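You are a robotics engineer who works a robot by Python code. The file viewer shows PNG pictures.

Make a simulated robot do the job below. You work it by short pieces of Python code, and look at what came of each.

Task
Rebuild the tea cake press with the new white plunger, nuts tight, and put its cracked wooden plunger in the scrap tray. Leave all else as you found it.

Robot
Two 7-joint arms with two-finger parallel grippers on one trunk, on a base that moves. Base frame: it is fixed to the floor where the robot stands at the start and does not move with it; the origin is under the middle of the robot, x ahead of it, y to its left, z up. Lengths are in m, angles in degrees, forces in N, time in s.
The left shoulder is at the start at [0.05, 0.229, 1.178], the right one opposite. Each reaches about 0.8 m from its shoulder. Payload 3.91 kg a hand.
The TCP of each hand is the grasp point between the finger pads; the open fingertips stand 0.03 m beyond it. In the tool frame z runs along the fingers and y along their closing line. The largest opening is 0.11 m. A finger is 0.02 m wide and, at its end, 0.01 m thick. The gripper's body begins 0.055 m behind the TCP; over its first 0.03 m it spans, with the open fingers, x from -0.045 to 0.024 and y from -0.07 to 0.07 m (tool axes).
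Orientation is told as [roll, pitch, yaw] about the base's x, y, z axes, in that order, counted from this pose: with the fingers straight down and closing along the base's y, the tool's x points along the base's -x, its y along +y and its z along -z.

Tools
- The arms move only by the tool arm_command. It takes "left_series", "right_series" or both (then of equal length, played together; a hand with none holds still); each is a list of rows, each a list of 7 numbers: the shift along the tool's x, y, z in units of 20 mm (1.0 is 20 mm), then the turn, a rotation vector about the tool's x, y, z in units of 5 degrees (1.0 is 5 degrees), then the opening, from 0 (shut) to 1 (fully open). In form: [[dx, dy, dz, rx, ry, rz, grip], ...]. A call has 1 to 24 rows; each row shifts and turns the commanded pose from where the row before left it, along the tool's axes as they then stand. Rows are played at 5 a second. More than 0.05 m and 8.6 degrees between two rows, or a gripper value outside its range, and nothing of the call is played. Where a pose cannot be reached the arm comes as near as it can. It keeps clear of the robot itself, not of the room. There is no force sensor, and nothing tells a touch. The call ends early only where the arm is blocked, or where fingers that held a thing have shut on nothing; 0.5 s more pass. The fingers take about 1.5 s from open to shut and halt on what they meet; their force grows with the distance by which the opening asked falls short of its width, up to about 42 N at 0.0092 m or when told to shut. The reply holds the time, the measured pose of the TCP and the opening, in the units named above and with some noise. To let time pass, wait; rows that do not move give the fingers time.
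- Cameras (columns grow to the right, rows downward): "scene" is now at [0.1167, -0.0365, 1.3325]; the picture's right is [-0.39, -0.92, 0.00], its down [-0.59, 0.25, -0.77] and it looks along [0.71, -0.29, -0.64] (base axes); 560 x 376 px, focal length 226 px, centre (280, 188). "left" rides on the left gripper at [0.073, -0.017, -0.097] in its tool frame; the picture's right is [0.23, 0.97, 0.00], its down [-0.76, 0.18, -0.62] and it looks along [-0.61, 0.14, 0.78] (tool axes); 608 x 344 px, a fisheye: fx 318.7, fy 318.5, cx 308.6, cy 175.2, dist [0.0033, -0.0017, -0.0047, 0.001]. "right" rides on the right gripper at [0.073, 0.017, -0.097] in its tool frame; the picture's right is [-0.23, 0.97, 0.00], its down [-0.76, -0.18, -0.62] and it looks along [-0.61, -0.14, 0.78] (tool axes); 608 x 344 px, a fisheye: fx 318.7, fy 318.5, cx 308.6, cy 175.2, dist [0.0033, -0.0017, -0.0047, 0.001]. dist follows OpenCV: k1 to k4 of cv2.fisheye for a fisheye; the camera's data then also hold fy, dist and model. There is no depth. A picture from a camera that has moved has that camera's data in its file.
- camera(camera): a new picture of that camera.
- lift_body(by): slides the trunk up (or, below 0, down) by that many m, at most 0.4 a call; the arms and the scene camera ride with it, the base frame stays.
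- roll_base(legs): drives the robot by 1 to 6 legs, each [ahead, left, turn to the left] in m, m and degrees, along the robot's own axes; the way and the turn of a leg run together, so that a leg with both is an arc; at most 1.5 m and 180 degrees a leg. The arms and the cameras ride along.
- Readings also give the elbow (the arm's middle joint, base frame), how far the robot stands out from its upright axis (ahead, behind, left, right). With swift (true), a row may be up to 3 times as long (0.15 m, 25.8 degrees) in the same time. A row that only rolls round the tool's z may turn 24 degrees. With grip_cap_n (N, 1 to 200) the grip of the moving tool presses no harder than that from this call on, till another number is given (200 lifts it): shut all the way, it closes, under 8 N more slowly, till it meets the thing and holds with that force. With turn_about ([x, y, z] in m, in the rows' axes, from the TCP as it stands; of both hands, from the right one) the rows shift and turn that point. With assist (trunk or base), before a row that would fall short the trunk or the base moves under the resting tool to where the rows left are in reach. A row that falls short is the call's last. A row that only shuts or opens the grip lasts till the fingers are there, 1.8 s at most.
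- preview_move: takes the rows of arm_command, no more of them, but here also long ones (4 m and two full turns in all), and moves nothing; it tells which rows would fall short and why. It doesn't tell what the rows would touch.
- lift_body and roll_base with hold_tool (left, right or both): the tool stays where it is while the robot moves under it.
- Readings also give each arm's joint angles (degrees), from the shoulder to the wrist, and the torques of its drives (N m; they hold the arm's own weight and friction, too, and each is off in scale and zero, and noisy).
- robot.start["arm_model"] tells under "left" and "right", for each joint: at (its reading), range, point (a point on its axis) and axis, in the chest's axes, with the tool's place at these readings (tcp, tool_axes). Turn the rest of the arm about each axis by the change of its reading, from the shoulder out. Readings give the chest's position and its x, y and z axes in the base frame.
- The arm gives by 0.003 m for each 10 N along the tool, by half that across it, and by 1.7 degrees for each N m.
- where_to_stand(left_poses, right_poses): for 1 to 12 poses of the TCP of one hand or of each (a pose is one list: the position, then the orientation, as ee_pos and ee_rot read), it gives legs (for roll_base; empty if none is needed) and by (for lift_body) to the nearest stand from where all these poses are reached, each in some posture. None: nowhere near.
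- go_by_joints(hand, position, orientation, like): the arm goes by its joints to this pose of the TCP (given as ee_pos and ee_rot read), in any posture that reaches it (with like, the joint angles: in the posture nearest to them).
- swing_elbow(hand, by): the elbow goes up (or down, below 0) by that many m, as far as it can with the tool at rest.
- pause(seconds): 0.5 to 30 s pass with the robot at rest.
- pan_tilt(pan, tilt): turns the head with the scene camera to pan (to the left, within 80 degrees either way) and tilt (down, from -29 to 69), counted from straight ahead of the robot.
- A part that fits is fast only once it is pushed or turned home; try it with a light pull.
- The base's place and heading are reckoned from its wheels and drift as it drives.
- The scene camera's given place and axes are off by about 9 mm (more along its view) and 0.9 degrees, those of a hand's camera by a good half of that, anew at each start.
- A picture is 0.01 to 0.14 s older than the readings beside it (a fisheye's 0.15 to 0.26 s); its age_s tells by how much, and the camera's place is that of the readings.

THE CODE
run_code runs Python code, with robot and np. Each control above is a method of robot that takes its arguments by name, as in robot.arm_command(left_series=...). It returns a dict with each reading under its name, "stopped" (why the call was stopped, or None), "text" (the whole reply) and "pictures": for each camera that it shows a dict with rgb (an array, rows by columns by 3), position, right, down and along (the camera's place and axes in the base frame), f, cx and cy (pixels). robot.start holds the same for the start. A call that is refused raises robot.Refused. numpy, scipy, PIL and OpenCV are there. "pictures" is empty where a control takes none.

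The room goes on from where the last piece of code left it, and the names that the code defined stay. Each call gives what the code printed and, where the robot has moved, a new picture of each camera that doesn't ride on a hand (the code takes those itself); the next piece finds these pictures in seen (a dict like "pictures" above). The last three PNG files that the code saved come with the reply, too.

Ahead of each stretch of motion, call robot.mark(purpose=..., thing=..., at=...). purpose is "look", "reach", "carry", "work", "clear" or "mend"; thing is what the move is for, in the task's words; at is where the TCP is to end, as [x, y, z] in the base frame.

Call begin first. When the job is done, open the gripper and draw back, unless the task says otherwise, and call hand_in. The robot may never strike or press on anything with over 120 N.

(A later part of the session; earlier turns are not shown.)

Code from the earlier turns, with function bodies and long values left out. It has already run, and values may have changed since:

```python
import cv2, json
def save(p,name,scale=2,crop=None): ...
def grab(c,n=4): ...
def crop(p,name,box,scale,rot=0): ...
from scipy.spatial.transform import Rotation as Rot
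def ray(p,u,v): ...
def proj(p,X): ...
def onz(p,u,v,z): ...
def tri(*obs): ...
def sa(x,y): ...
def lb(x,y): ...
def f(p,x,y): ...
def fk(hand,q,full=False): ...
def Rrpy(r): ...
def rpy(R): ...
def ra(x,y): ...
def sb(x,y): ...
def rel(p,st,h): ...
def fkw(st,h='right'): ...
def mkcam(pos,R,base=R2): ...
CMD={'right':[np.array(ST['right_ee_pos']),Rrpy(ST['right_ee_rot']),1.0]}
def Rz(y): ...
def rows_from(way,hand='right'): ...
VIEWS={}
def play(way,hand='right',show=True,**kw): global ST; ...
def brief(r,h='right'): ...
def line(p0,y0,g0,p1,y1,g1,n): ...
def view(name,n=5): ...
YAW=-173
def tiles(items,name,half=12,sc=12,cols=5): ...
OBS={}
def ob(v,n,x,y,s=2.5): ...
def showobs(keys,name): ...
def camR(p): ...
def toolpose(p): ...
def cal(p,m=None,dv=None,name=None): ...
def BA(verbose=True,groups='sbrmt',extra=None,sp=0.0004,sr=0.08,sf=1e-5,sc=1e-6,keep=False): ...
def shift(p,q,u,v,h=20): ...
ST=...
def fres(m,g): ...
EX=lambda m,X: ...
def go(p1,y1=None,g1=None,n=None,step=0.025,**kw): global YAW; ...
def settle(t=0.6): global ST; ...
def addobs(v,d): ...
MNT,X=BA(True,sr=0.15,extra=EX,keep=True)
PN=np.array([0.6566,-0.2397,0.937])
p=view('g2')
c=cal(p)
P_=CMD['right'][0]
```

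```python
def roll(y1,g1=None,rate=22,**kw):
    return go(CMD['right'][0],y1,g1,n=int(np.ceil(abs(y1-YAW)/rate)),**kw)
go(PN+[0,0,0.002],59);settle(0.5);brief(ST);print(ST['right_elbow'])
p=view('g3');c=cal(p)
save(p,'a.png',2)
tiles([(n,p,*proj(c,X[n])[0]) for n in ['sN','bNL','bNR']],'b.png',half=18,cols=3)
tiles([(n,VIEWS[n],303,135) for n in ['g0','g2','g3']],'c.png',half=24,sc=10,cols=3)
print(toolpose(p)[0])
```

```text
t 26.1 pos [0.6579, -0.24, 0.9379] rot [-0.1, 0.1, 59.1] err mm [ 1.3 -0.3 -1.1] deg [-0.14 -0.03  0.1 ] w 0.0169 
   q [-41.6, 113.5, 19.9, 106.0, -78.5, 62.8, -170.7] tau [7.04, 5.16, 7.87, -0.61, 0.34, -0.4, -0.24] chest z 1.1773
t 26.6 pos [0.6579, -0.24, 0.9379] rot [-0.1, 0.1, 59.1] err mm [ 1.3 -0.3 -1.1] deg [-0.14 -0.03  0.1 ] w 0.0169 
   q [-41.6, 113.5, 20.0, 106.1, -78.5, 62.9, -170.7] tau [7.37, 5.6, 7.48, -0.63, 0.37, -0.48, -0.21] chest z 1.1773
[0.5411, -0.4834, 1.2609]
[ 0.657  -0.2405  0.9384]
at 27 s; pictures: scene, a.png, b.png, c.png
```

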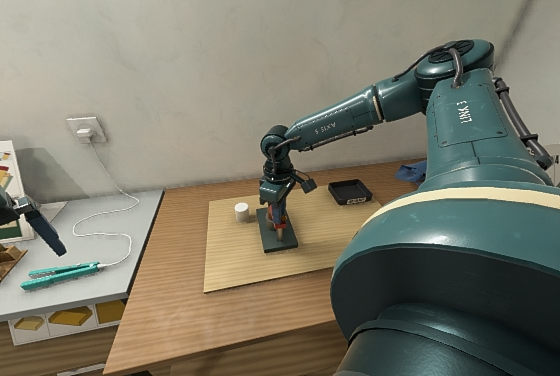

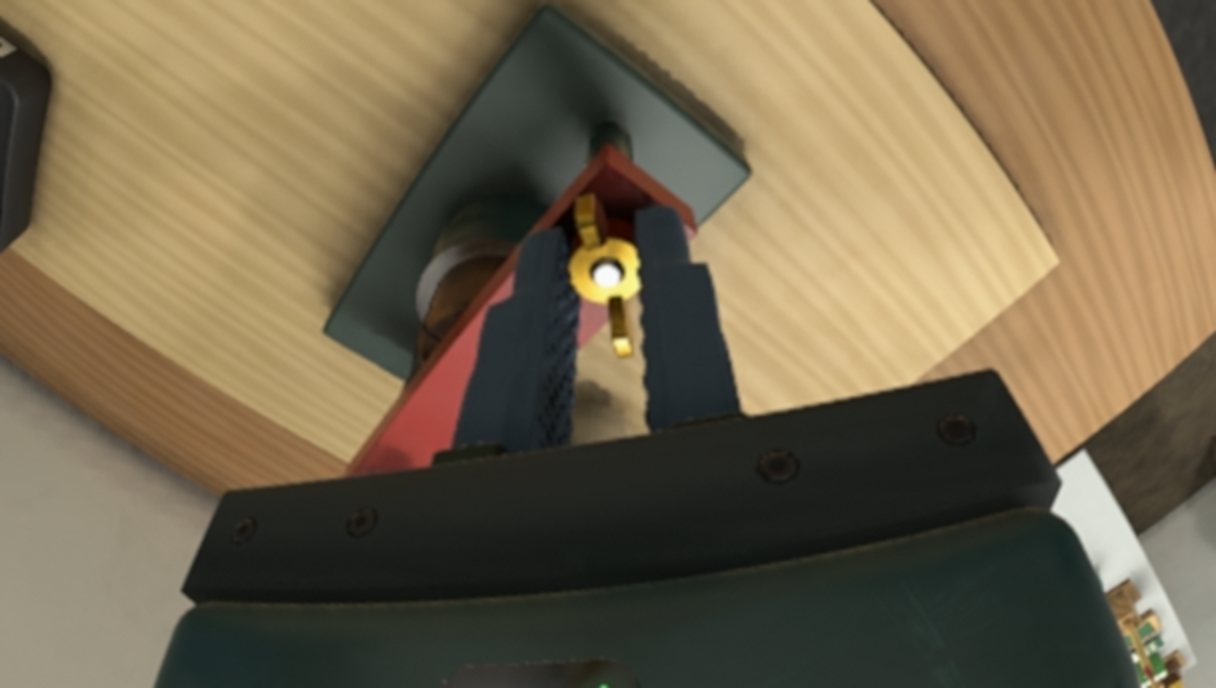

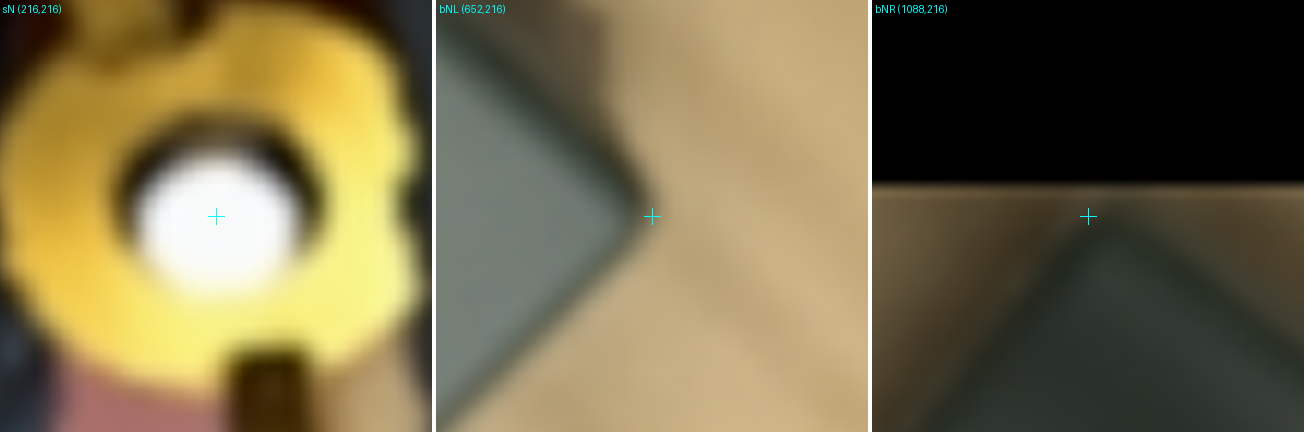

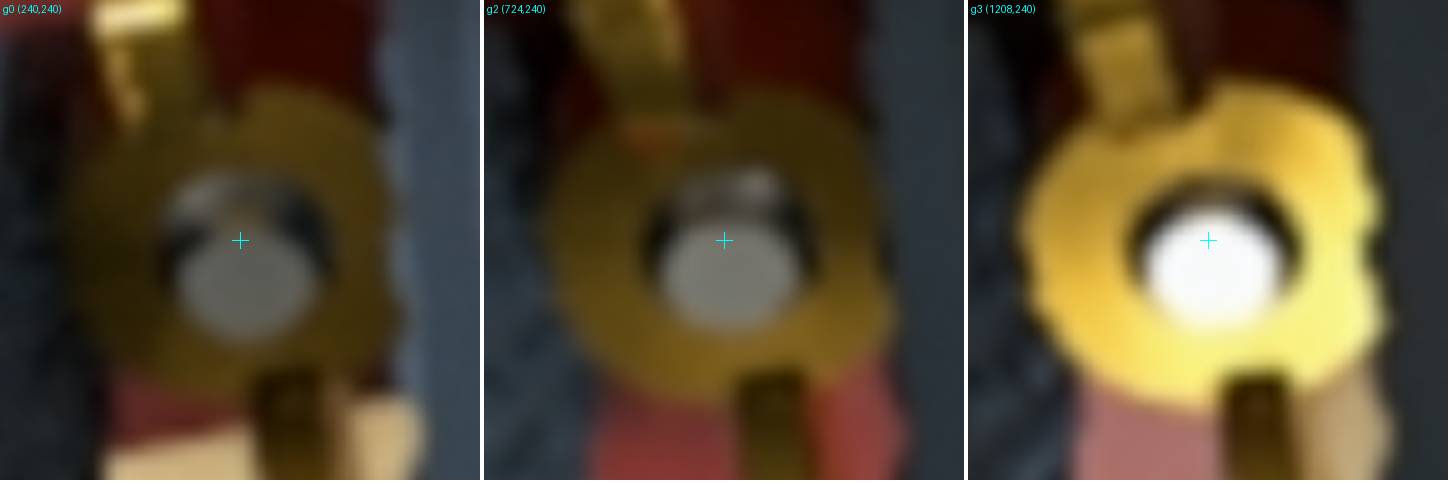

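```python
GO=0.43
def way_regrip(p,y0,y1):
    n=int(np.ceil(abs(y1-y0)/23))
    return [(CMD['right'][0].copy(),Rz(y0),GO)]+line(CMD['right'][0],y0,GO,p,y0+np.sign(y1-y0)*8,GO,1)+line(p,y0+np.sign(y1-y0)*8,GO,p,y1,GO,n)
w=way_regrip(PN+[0,0,0.001],YAW,-301)
print(robot.preview_move(right_series=rows_from(w))['text'])
play(w);YAW=-301;settle(0.5);brief(ST);print(ST['right_elbow'])
p=view('g4');c=cal(p)
save(p,'a.png',2)
tiles([(n,p,*proj(c,X[n])[0]) for n in ['sN','bNL','mFL']],'b.png',half=18,cols=3)
```

```text
every row is in reach
t 31.1 pos [0.6577, -0.2397, 0.9376] rot [0.1, 0.0, 58.6] err mm [ 1.1  0.  -0.4] deg [ 0.05  0.09 -0.4 ] w 0.0471 
   q [-36.5, 141.1, -6.8, 106.0, -45.6, 37.1, 172.3] tau [7.51, 4.76, 2.57, -3.23, 0.16, -0.06, -0.14] chest z 1.1778
t 31.6 pos [0.6577, -0.2395, 0.9377] rot [0.0, 0.0, 58.9] err mm [ 1.1  0.2 -0.3] deg [ 0.   0.  -0.1] w 0.0471 
   q [-36.5, 141.0, -6.7, 106.0, -45.7, 37.1, 172.1] tau [8.03, 4.14, 2.84, -3.13, 0.06, -0.02, -0.22] chest z 1.1778
[0.5249, -0.3798, 1.3579]
at 32 s; pictures: scene, a.png, b.png
```

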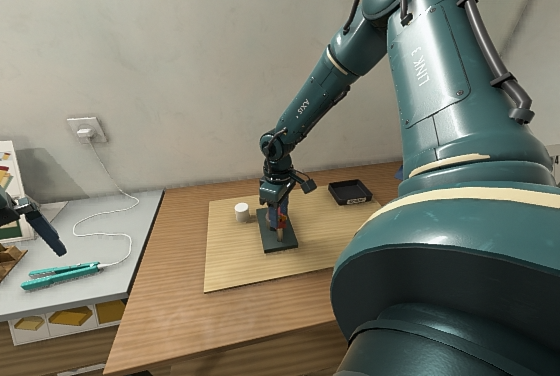

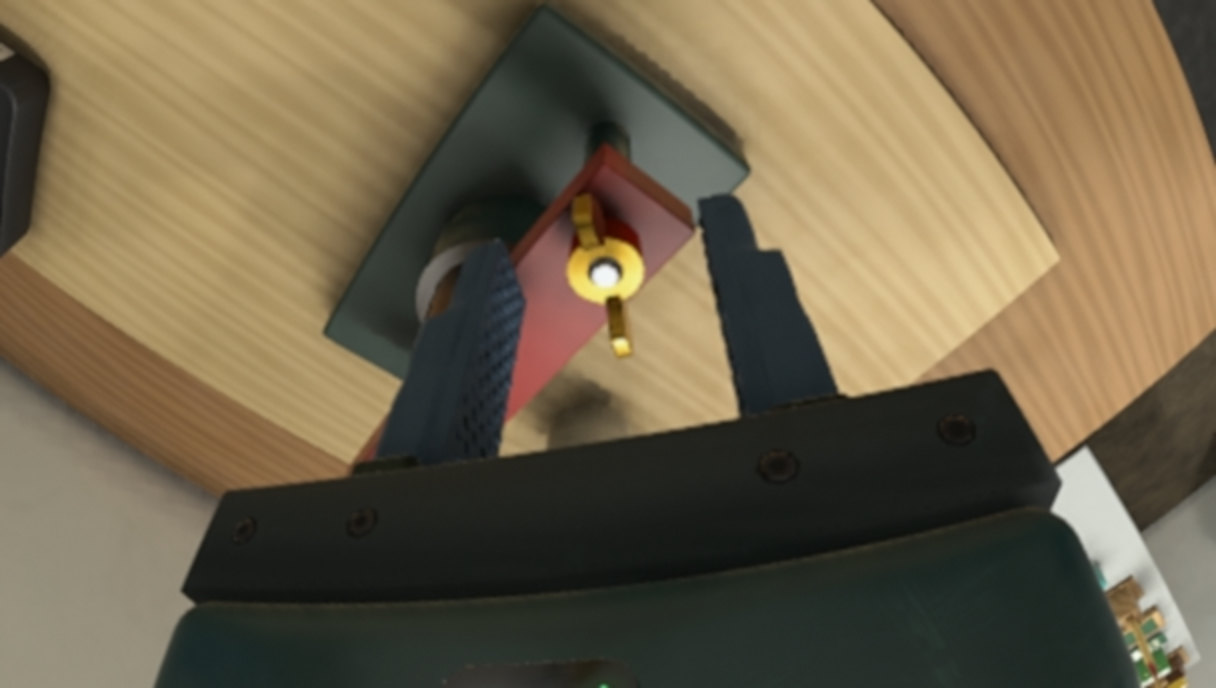

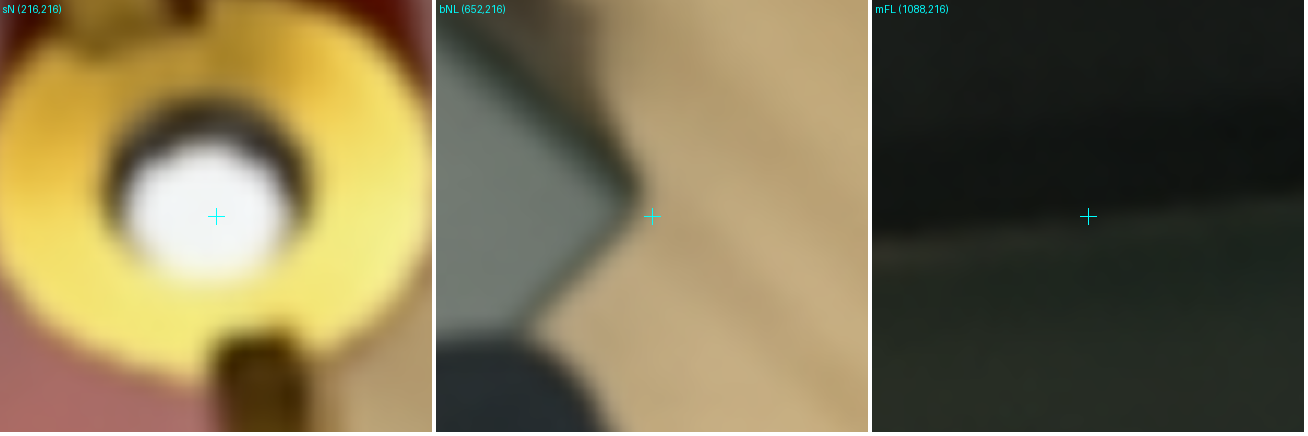

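```python
def stroke(y1,dz,end_dz=0,close=True,**kw):
    global YAW
    p0=CMD['right'][0].copy();n=int(np.ceil(abs(y1-YAW)/20))
    pre=[(p0,Rz(YAW),0.0)] if close else []
    post=[(p0+[0,0,dz+end_dz],Rz(y1),0.0)] if end_dz else []
    w=pre+line(p0,YAW,0,p0+[0,0,dz],y1,0,n)+post
    try:
        r=play(w,**kw)
    except robot.Refused as e:
        print('refused:',e)
        sg=np.sign(y1-YAW);ym=(YAW+y1)/2-sg*4;pm=p0+[0,0,dz*0.75];m=int(np.ceil(abs(ym-YAW)/20))
        w=pre+line(p0,YAW,0,p0,ym,0,m)+[(pm,Rz(ym+sg*8),0.0)]+line(pm,ym+sg*8,0,pm,y1-sg*8,0,m)+[(p0+[0,0,dz+end_dz],Rz(y1),0.0)]
        r=play(w,**kw)
    YAW=y1;return r
stroke(59,0.0015,0.0013);settle(0.5);brief(ST)
p=view('g5');c=cal(p)
save(p,'a.png',2)
tiles([(n,p,*proj(c,X[n])[0]) for n in ['sN','bNL','mFL']],'b.png',half=18,cols=3)
tiles([(n,VIEWS[n],303,135) for n in ['g3','g4','g5']],'c.png',half=24,sc=10,cols=3)
```

```text
t 36.9 pos [0.6576, -0.2393, 0.9392] rot [0.1, 0.0, 59.2] err mm [ 1.   0.4 -1.6] deg [0.05 0.09 0.2 ] w 0.017 
   q [-43.9, 111.0, 24.1, 106.1, -80.5, 65.5, -170.4] tau [8.11, 5.19, 7.48, -1.04, 0.07, 0.2, -0.2] chest z 1.1776
t 37.4 pos [0.6576, -0.2393, 0.9392] rot [0.1, 0.0, 59.2] err mm [ 1.   0.4 -1.6] deg [0.05 0.09 0.2 ] w 0.017 
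   q [-43.9, 111.1, 24.1, 106.1, -80.5, 65.5, -170.4] tau [7.87, 5.78, 7.93, -1.66, 0.03, 0.14, -0.07] chest z 1.1776
at 37 s; pictures: scene, a.png, b.png, c.png
```

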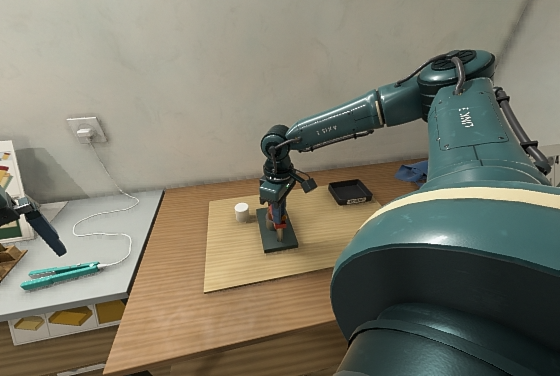

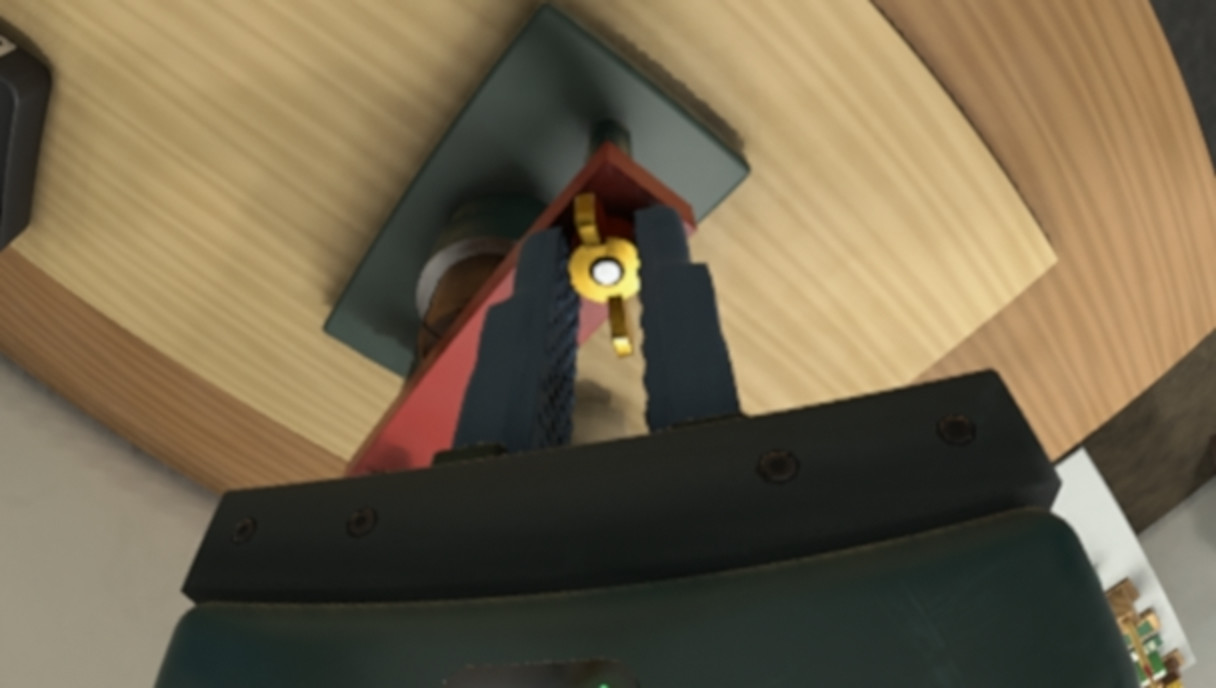

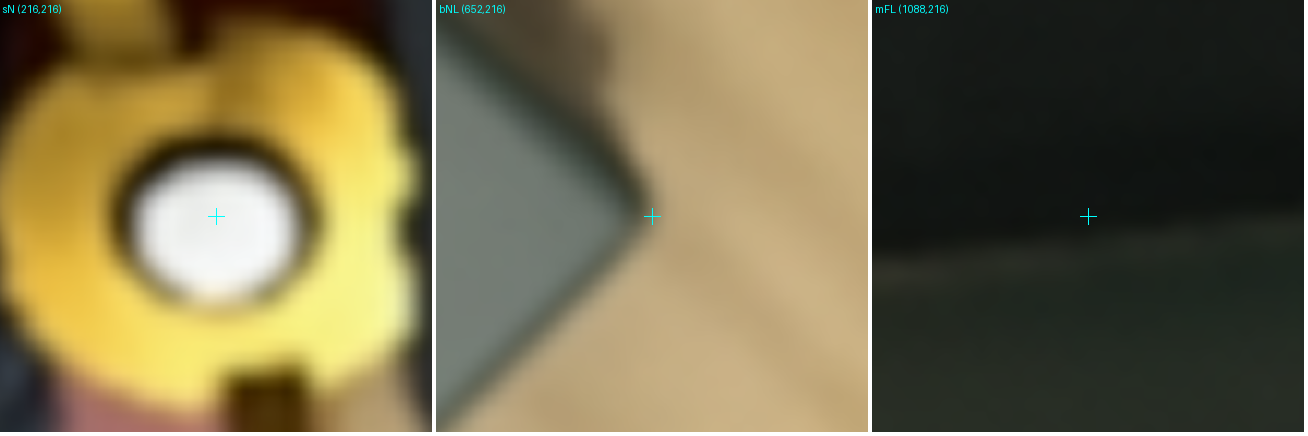

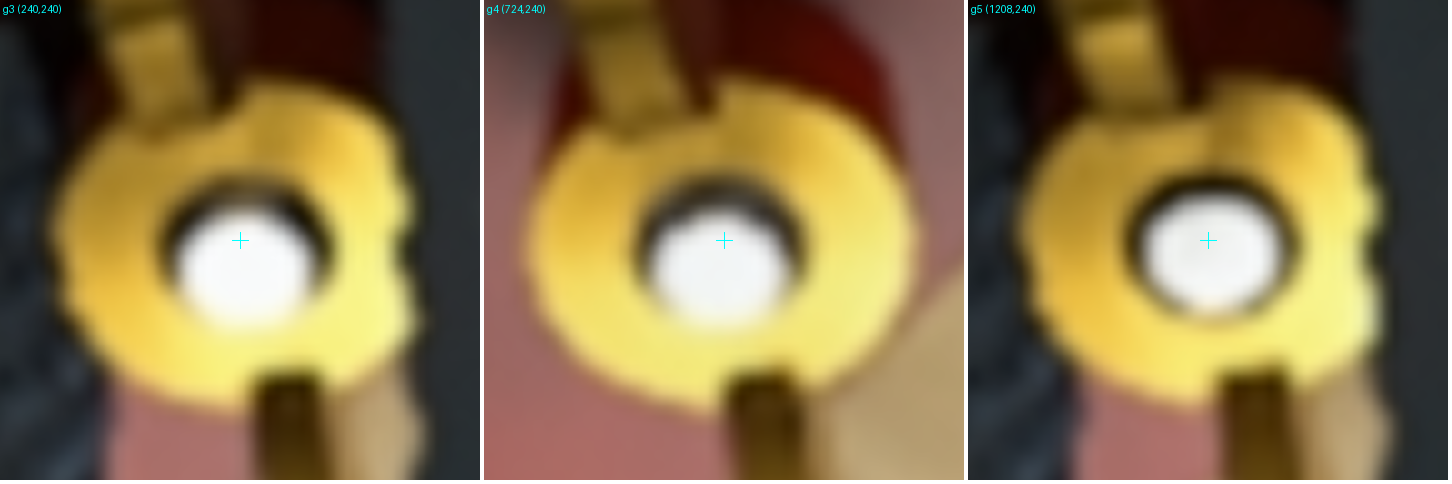

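```python
PITCH=0.00125
TURNS={'N':(233+360)/360}
YR={'N':(-301,59)}
PP={'N':PN}
def unscrew_once(k,pull=0.0017):
    global YAW
    lo,hi=YR[k]
    play(way_regrip(PP[k]+[0,0,TURNS[k]*PITCH],YAW,lo),show=False);YAW=lo
    stroke(hi,PITCH*(hi-lo)/360+pull*0.3,pull*0.7);TURNS[k]+=(hi-lo)/360
    nm='%s%.2f'%(k,TURNS[k]);p=view(nm,3)
    print(nm,'cam z err mm',round((toolpose(p)[0][2]-CMD['right'][0][2])*1e3,2),'fk z',fkw(ST)[0][2]-ST['chest position'][2]+1.178-CMD['right'][0][2])
    return nm
seq=['g3','g5',unscrew_once('N')]
tiles([(n,VIEWS[n],303,135) for n in seq[-3:]],'c.png',half=24,sc=10,cols=3)
```

```text
t 47.4 pos [0.6583, -0.2386, 0.9417] rot [-0.1, 0.2, 59.0] err mm [ 1.7  1.1 -0.3] deg [-0.22  0.02  0.  ] w 0.0167 
   q [-44.7, 110.4, 25.7, 106.2, -81.2, 66.5, -169.8] tau [7.42, 5.63, 7.5, -1.46, 0.19, 0.18, -0.27] chest z 1.1779
N2.65 cam z err mm -1.84 fk z -0.0017283277141767472
at 47 s; pictures: scene, c.png
```

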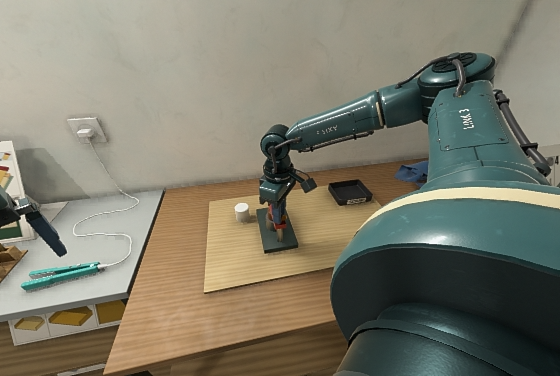

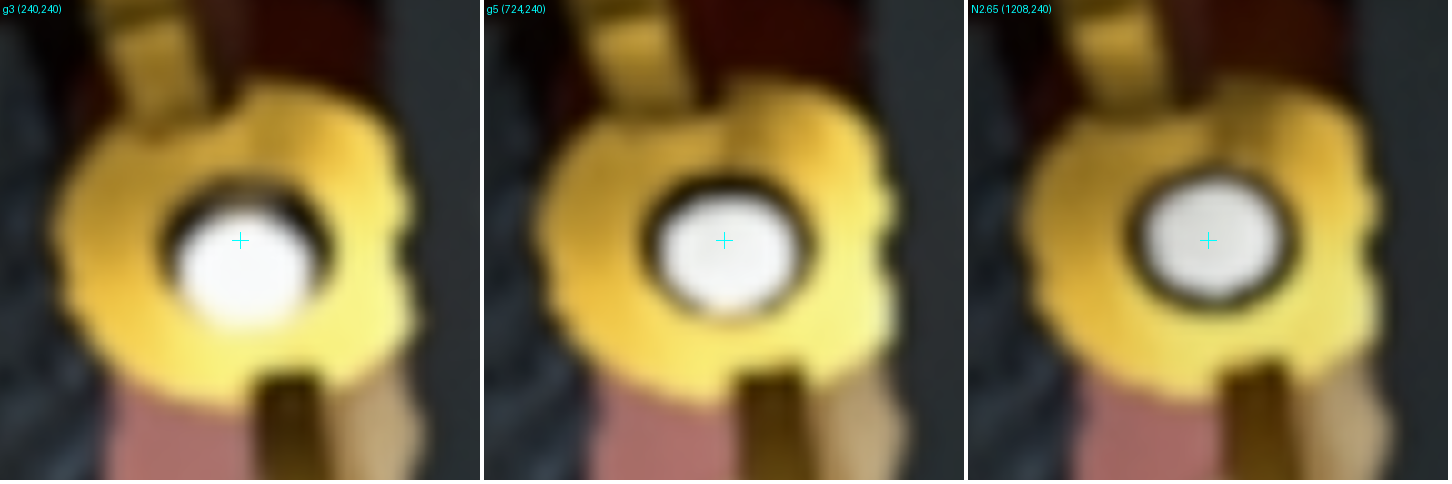

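```python
def fkz(): return fkw(ST)[0][2]-ST['chest position'][2]+1.178-CMD['right'][0][2]
for i in range(3):
    seq.append(unscrew_once('N'))
    if fkz()>-0.001: break
tiles([(n,VIEWS[n],303,135) for n in seq[-4:]],'c.png',half=22,sc=8,cols=4)
save(VIEWS[seq[-1]],'a.png',2)
```

```text
t 57.2 pos [0.6581, -0.2404, 0.942] rot [0.0, 0.1, 59.3] err mm [ 1.5 -0.7 -1.3] deg [-0.09  0.05  0.3 ] w 0.0167 
   q [-43.8, 110.7, 24.7, 106.3, -80.8, 66.2, -170.1] tau [7.66, 5.01, 7.57, 0.19, 0.49, 0.24, -0.24] chest z 1.1782
N3.65 cam z err mm -0.82 fk z -0.0019466380481851786
t 66.8 pos [0.658, -0.2397, 0.9457] rot [0.3, -0.1, 59.4] err mm [1.4 0.  1.2] deg [0.24 0.21 0.4 ] w 0.017 
   q [-43.3, 110.4, 24.8, 106.1, -80.2, 66.7, -170.9] tau [6.95, 5.16, 6.56, -0.78, 0.16, 0.0, -0.09] chest z 1.1785
N4.65 cam z err mm 0.96 fk z 0.0003349263544633052
at 67 s; pictures: scene, c.png, a.png
```

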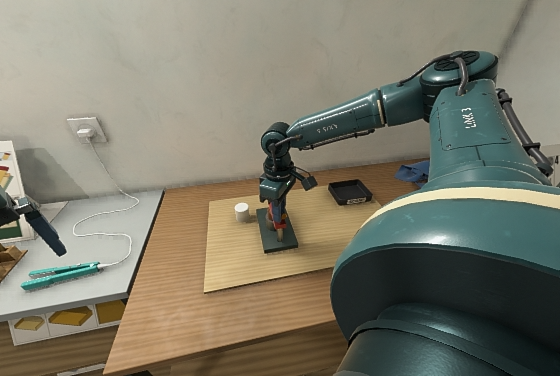

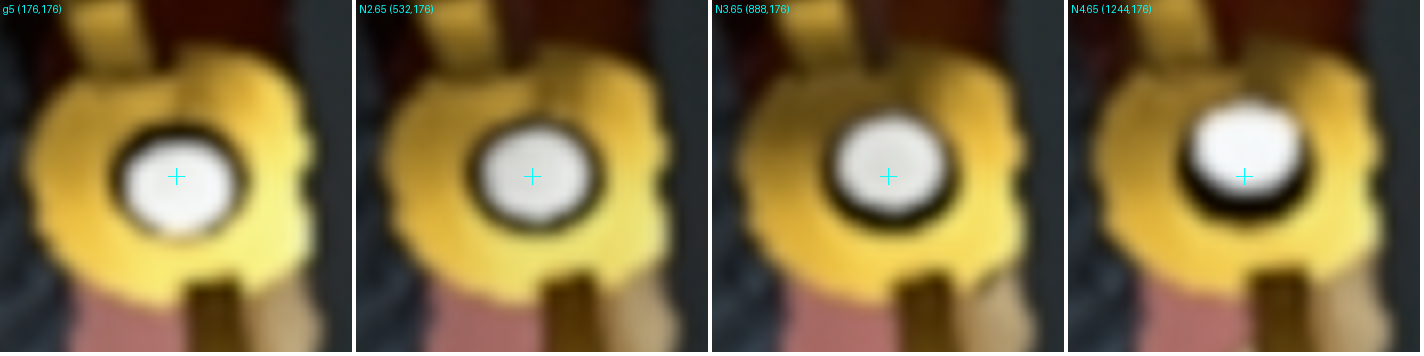

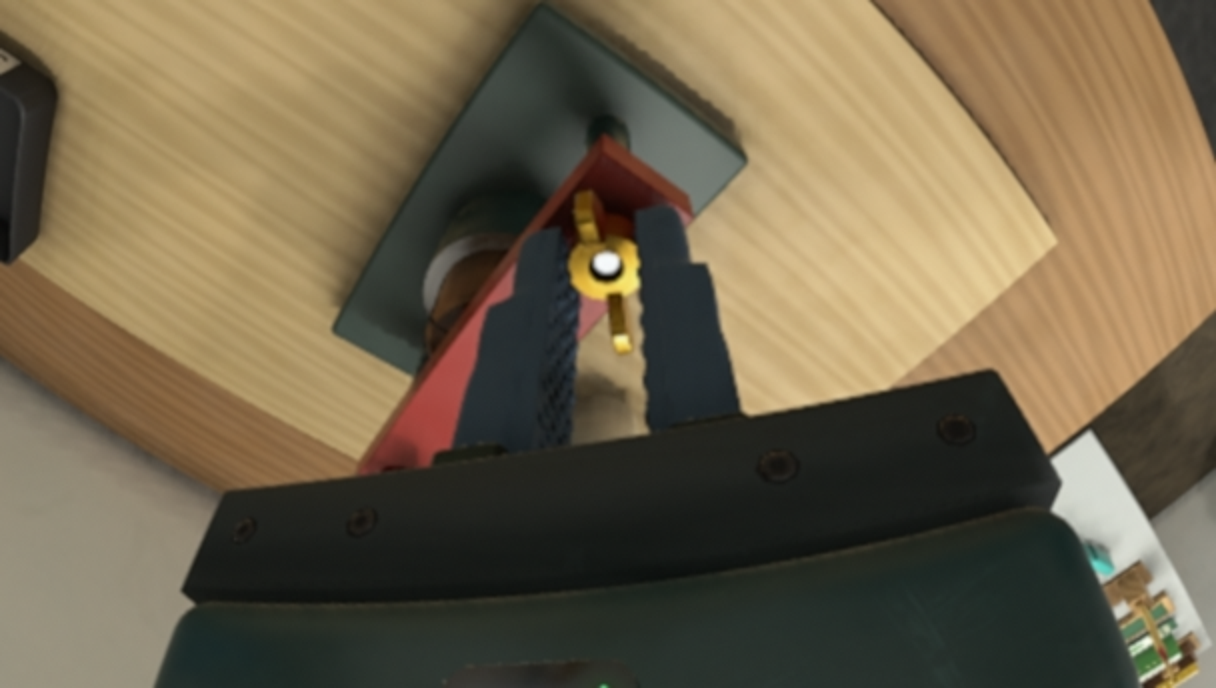

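```python
robot.mark(purpose="carry",thing="near wing nut",at=[0.665,-0.36,0.8425])
go(CMD['right'][0]+[0,0,0.004],n=2);print(fkz())
p=view('N_up',3)
if fkz()>-0.001:
    go(np.r_[PN[:2],0.965],n=4);settle(0.5);print(fkz())
p=view('N_up2');c=cal(p)
tiles([(n,VIEWS[n],303,130) for n in ['N_up','N_up2']],'c.png',half=50,sc=7,cols=2)
save(p,'a.png',2)
tiles([(n,p,*proj(c,X[n])[0]) for n in ['rNR','bNL','mFL']],'b.png',half=18,cols=3)
```

```text
t 67.4 pos [0.6572, -0.2388, 0.9495] rot [0.4, -0.1, 59.3] err mm [0.6 0.9 1. ] deg [0.29 0.29 0.3 ] w 0.017 
   q [-42.6, 110.3, 24.8, 106.2, -80.1, 67.3, -170.8] tau [6.76, 5.03, 6.69, -1.05, 0.19, 0.0, -0.21] chest z 1.1785
0.0002476170937851796
t 68.5 pos [0.657, -0.2391, 0.9648] rot [0.4, -0.2, 59.3] err mm [ 0.4  0.6 -0.2] deg [0.38 0.24 0.3 ] w 0.017 
   q [-39.7, 109.8, 24.9, 106.7, -79.3, 70.1, -170.9] tau [6.53, 5.28, 6.93, -1.01, 0.2, 0.04, -0.16] chest z 1.1785
-0.00020819436893215748
at 69 s; pictures: scene, c.png, a.png, b.png
```

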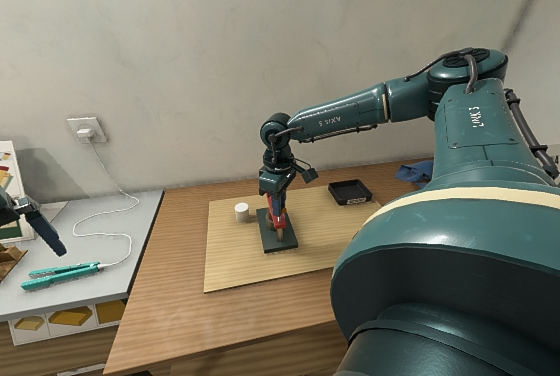

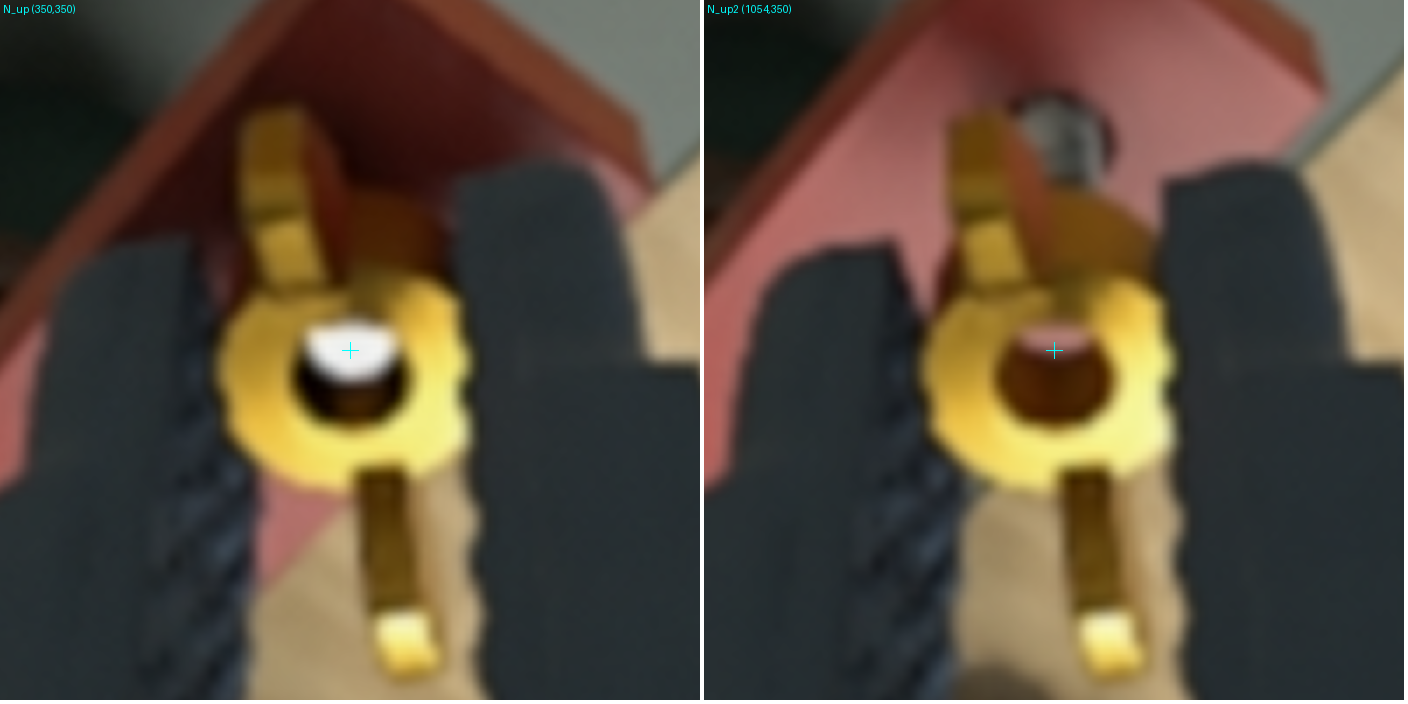

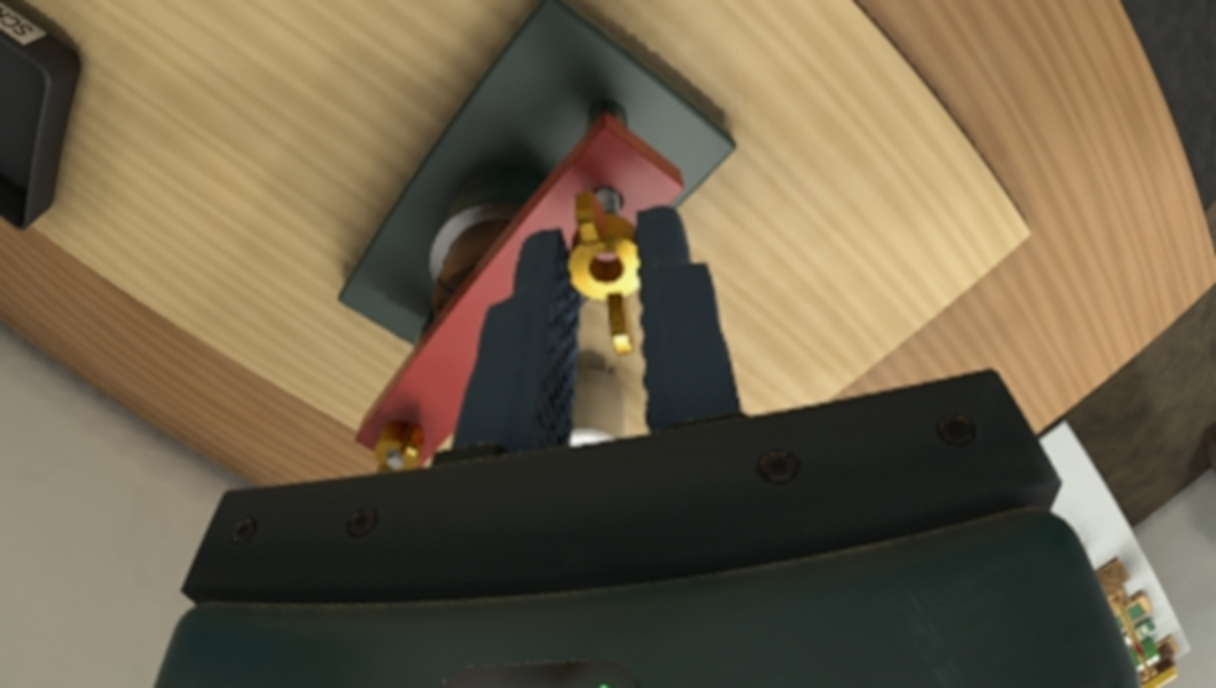

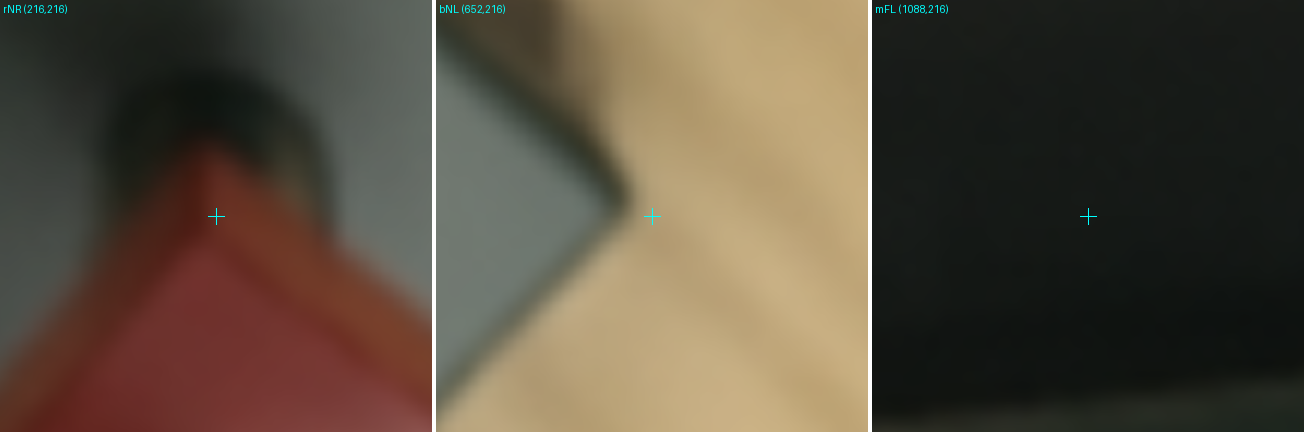

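```python
CHEST=np.array([0.0830,-0.2096,1.178])
def fke():
    t,R=fkw(ST);t=t-np.array(ST['chest position'])+CHEST
    print('   fk err mm',np.round((t-CMD['right'][0])*1e3,2),'deg',np.round(np.degrees(Rot.from_matrix(R@CMD['right'][1].T).as_rotvec()),2),'trunk',ST['trunk travel left (down, up)'],'elbow',ST['right_elbow'])
fke()
from scipy.interpolate import PchipInterpolator
def path(pts,y1=None,g1=None,step=0.022,yw=(0,1),gw=(0,1),rad=0.03,n=None):
    # polyline with rounded corners, eased speed; yaw and grip blended over the given shares of the rows
    p0,R,g0=CMD['right'];y1=YAW if y1 is None else y1;g1=g0 if g1 is None else g1
    Q=[p0]+[np.array(q,float) for q in pts];D=[Q[0]]
    for a,b,c in zip(Q,Q[1:],Q[2:]):
        la,lc=np.linalg.norm(b-a),np.linalg.norm(c-b);A=b+(a-b)*min(rad/la,0.5);C=b+(c-b)*min(rad/lc,0.5)
        D+=[(1-t)**2*A+2*t*(1-t)*b+t*t*C for t in np.linspace(0,1,9)]
    D=np.array(D+[Q[-1]]);s=np.r_[0,np.cumsum(np.linalg.norm(np.diff(D,axis=0),axis=1))]
    n=n or int(max(2,np.ceil(s[-1]/step),np.ceil(abs(y1-YAW)/8.4/(yw[1]-yw[0]))))
    w=[]
    for t in np.linspace(0,1,n+1)[1:]:
        e=0.35*t+0.65*(3*t*t-2*t**3);u=e*s[-1]
        ty=np.clip((t-yw[0])/(yw[1]-yw[0]),0,1);tg=np.clip((t-gw[0])/(gw[1]-gw[0]),0,1)
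        w.append((np.array([np.interp(u,s,D[:,i]) for i in range(3)]),Rz(YAW+(y1-YAW)*ty),g0+(g1-g0)*tg))
    return w
def travel(pts,y1=None,g1=None,kw={},**k):
    global YAW
    w=path(pts,y1,g1,**k);t=robot.preview_move(right_series=rows_from(w[:24]))['text']
    if 'every row' not in t: raise RuntimeError(t)
    r=play(w,**kw);YAW=YAW if y1 is None else y1;fke();return r
PARK={'N':(np.array([0.65,-0.385,0.8425]),-45)}
travel([[0.65,-0.385,0.965],[0.65,-0.385,0.847]],-45,rad=0.06)
go([0.65,-0.385,0.8425],n=2);fke()
p=view('N_park');save(p,'a.png',2)
```

```text
fk err mm [ 0.46 -0.24 -0.21] deg [0.17 0.2  0.17] trunk [-0.398, 0.105] elbow [0.5351, -0.4978, 1.2542]
t 72.2 pos [0.651, -0.3844, 0.8483] rot [-0.1, 0.1, -44.7] err mm [1.  0.6 1.3] deg [-0.    0.14  0.3 ] w 0.017 
   q [-27.8, 60.3, 25.2, 105.0, -116.5, 91.5, -91.2] tau [2.86, 7.03, 6.12, 3.54, 0.12, -0.09, -0.08] chest z 1.1786
   fk err mm [0.27 0.99 0.79] deg [-0.09  0.27  0.24] trunk [-0.398, 0.105] elbow [0.4225, -0.5777, 1.0429]
t 72.9 pos [0.6505, -0.3851, 0.8437] rot [-0.1, 0.1, -44.8] err mm [ 0.5 -0.1  1.2] deg [-0.    0.14  0.2 ] w 0.017 
   q [-27.8, 60.1, 24.7, 104.5, -116.9, 90.8, -91.5] tau [2.29, 6.96, 6.38, 3.61, 0.07, -0.15, -0.22] chest z 1.1786
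   fk err mm [ 0.9  -0.29  0.77] deg [-0.12  0.17  0.21] trunk [-0.398, 0.105] elbow [0.42, -0.5781, 1.0386]
at 73 s; pictures: scene, a.png
```

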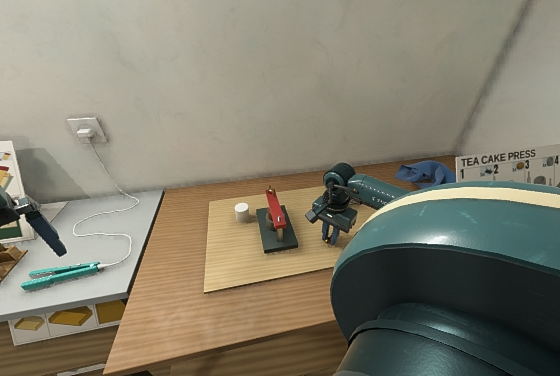

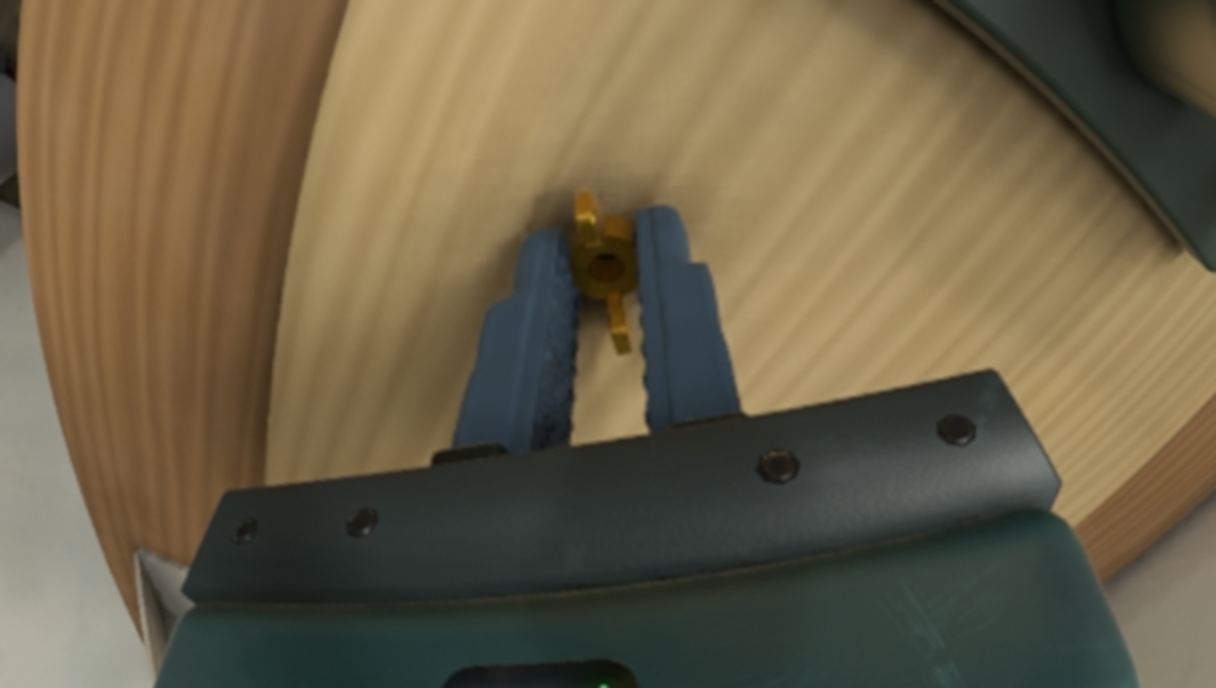

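```python
z0=fkz()
go([0.65,-0.385,0.841],n=1);fke()
print(fkz()-z0)
S3=grab('scene');crop(S3,'a.png',(440,135,560,200),10)
```

```text
t 73.4 pos [0.6502, -0.3847, 0.8417] rot [-0.1, 0.1, -44.8] err mm [0.2 0.3 0.7] deg [-0.    0.14  0.2 ] w 0.017 
   q [-27.9, 60.0, 24.5, 104.4, -117.0, 90.6, -91.5] tau [2.95, 6.87, 6.47, 3.43, 0.06, -0.14, -0.23] chest z 1.1786
   fk err mm [ 0.11 -0.77  0.18] deg [-0.17  0.28  0.16] trunk [-0.398, 0.105] elbow [0.42, -0.5781, 1.0386]
-0.0005904735848812903
at 73 s; pictures: scene, a.png
```

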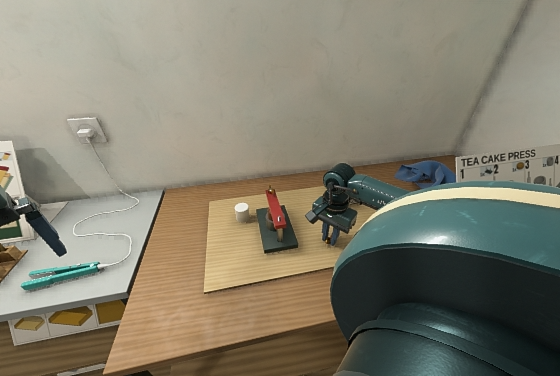

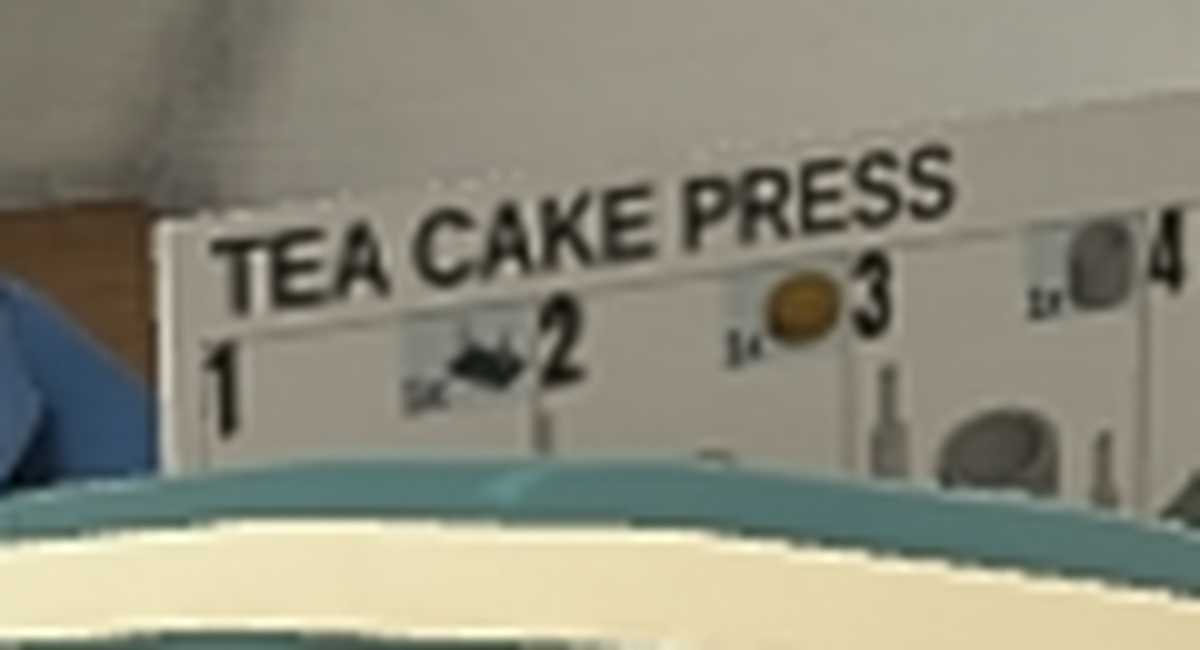

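```python
p=view('N_park2')
def ortho(c,x0,x1,y0,y1,z,res=0.0005):
    xs=np.arange(x0,x1,res);ys=np.arange(y0,y1,res);Yg,Xg=np.meshgrid(ys[::-1],xs[::-1])
    uv=proj(c,np.c_[Xg.ravel(),Yg.ravel(),np.full(Xg.size,z)]).astype(np.float32)-0.5
    return cv2.remap(c['rgb'],uv[:,0].reshape(Xg.shape),uv[:,1].reshape(Xg.shape),cv2.INTER_CUBIC)
def edge_x(v,y,z):
    c=cal(VIEWS[v]);xs=np.arange(0.545,0.59,0.0001);out=[]
    for yy in np.linspace(y-0.02,y+0.02,9):
        uv=proj(c,np.c_[xs-0.109*(yy-y),np.full_like(xs,yy),np.full_like(xs,z)]).astype(np.float32)-0.5
        out.append(cv2.remap(c['rgb'].astype(np.float32),uv[:,0][None],uv[:,1][None],cv2.INTER_LINEAR)[0][:,1])
    from scipy.ndimage import gaussian_filter1d
    gp=gaussian_filter1d(np.mean(out,0),5,order=1);return round(xs[np.argmax(gp)],4)
for z in [0.803,0.805,0.807,0.809,0.811]:
    print(z,[edge_x(v,-0.39,z) for v in ['N_park2','N_park','v1','v3','v4','g1']])
```

```text
0.803 [np.float64(0.5689), np.float64(0.569), np.float64(0.5689), np.float64(0.5651), np.float64(0.5648), np.float64(0.5643)]
0.805 [np.float64(0.5696), np.float64(0.5697), np.float64(0.5688), np.float64(0.5663), np.float64(0.5663), np.float64(0.5658)]
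0.807 [np.float64(0.5703), np.float64(0.5704), np.float64(0.5687), np.float64(0.5676), np.float64(0.5679), np.float64(0.5674)]
0.809 [np.float64(0.571), np.float64(0.571), np.float64(0.5687), np.float64(0.5688), np.float64(0.5694), np.float64(0.5689)]
0.811 [np.float64(0.5716), np.float64(0.5717), np.float64(0.5687), np.float64(0.57), np.float64(0.5709), np.float64(0.5705)]
at 73 s; pictures: none, as the robot has not moved
```

```python
z0=fkz()
go([0.65,-0.385,0.8395],n=1);fke();print(fkz()-z0)
view('N_park3',3)
PARK['N']=(CMD['right'][0].copy(),YAW)
robot.mark(purpose="clear",thing="near wing nut",at=[0.65,-0.385,0.88])
go(CMD['right'][0],g1=0.3);view('N_rel',3)
robot.mark(purpose="reach",thing="far wing nut",at=[0.7817,-0.2261,0.937])
travel([[0.655,-0.38,0.99],[0.7817,-0.2261,0.99]],-174,0.4,rad=0.07,yw=(0.15,1));settle(0.7)
p=view('v5');c=cal(p);save(p,'a.png',2.5)
tiles([(n,p,*proj(c,X[n])[0]) for n in ['sF','rFL','bFL']],'b.png',half=18,cols=3)
tiles([(n,VIEWS[n],303,135) for n in ['N_park2','N_park3','N_rel']],'c.png',half=48,sc=5,cols=3)
```

```text
t 73.9 pos [0.652, -0.3844, 0.8408] rot [-0.1, 0.1, -44.8] err mm [2.  0.6 1.3] deg [-0.    0.14  0.2 ] w 0.017 
   q [-27.4, 60.2, 23.9, 104.1, -117.0, 90.4, -91.5] tau [2.72, 7.27, 6.05, 3.02, 0.12, -0.32, -0.22] chest z 1.1787
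   fk err mm [1.62 0.37 1.36] deg [-0.17  0.2   0.25] trunk [-0.398, 0.105] elbow [0.4228, -0.5764, 1.0387]
0.0011841617939875038
t 74.7 pos [0.6518, -0.3841, 0.8403] rot [-0.1, 0.1, -44.8] err mm [1.8 0.9 0.8] deg [-0.    0.14  0.2 ] w 0.0328 
   q [-27.4, 60.1, 23.8, 104.1, -117.0, 90.2, -91.5] tau [2.58, 6.93, 6.44, 3.74, 0.13, -0.04, -0.16] chest z 1.1786
t 79.1 pos [0.7838, -0.2257, 0.9916] rot [0.0, -0.2, -174.0] err mm [2.1 0.4 1.6] deg [-0.02  0.2  -0.  ] w 0.0448 
   q [-54.3, 126.9, 28.1, 70.7, -58.0, 69.4, 37.0] tau [9.5, 4.27, 5.29, -3.06, 0.01, -0.13, -0.24] chest z 1.18
   fk err mm [0.55 0.5  0.67] deg [ 0.01  0.1  -0.04] trunk [-0.398, 0.105] elbow [0.5657, -0.4078, 1.2778]
at 80 s; pictures: scene, a.png, b.png, c.png
```

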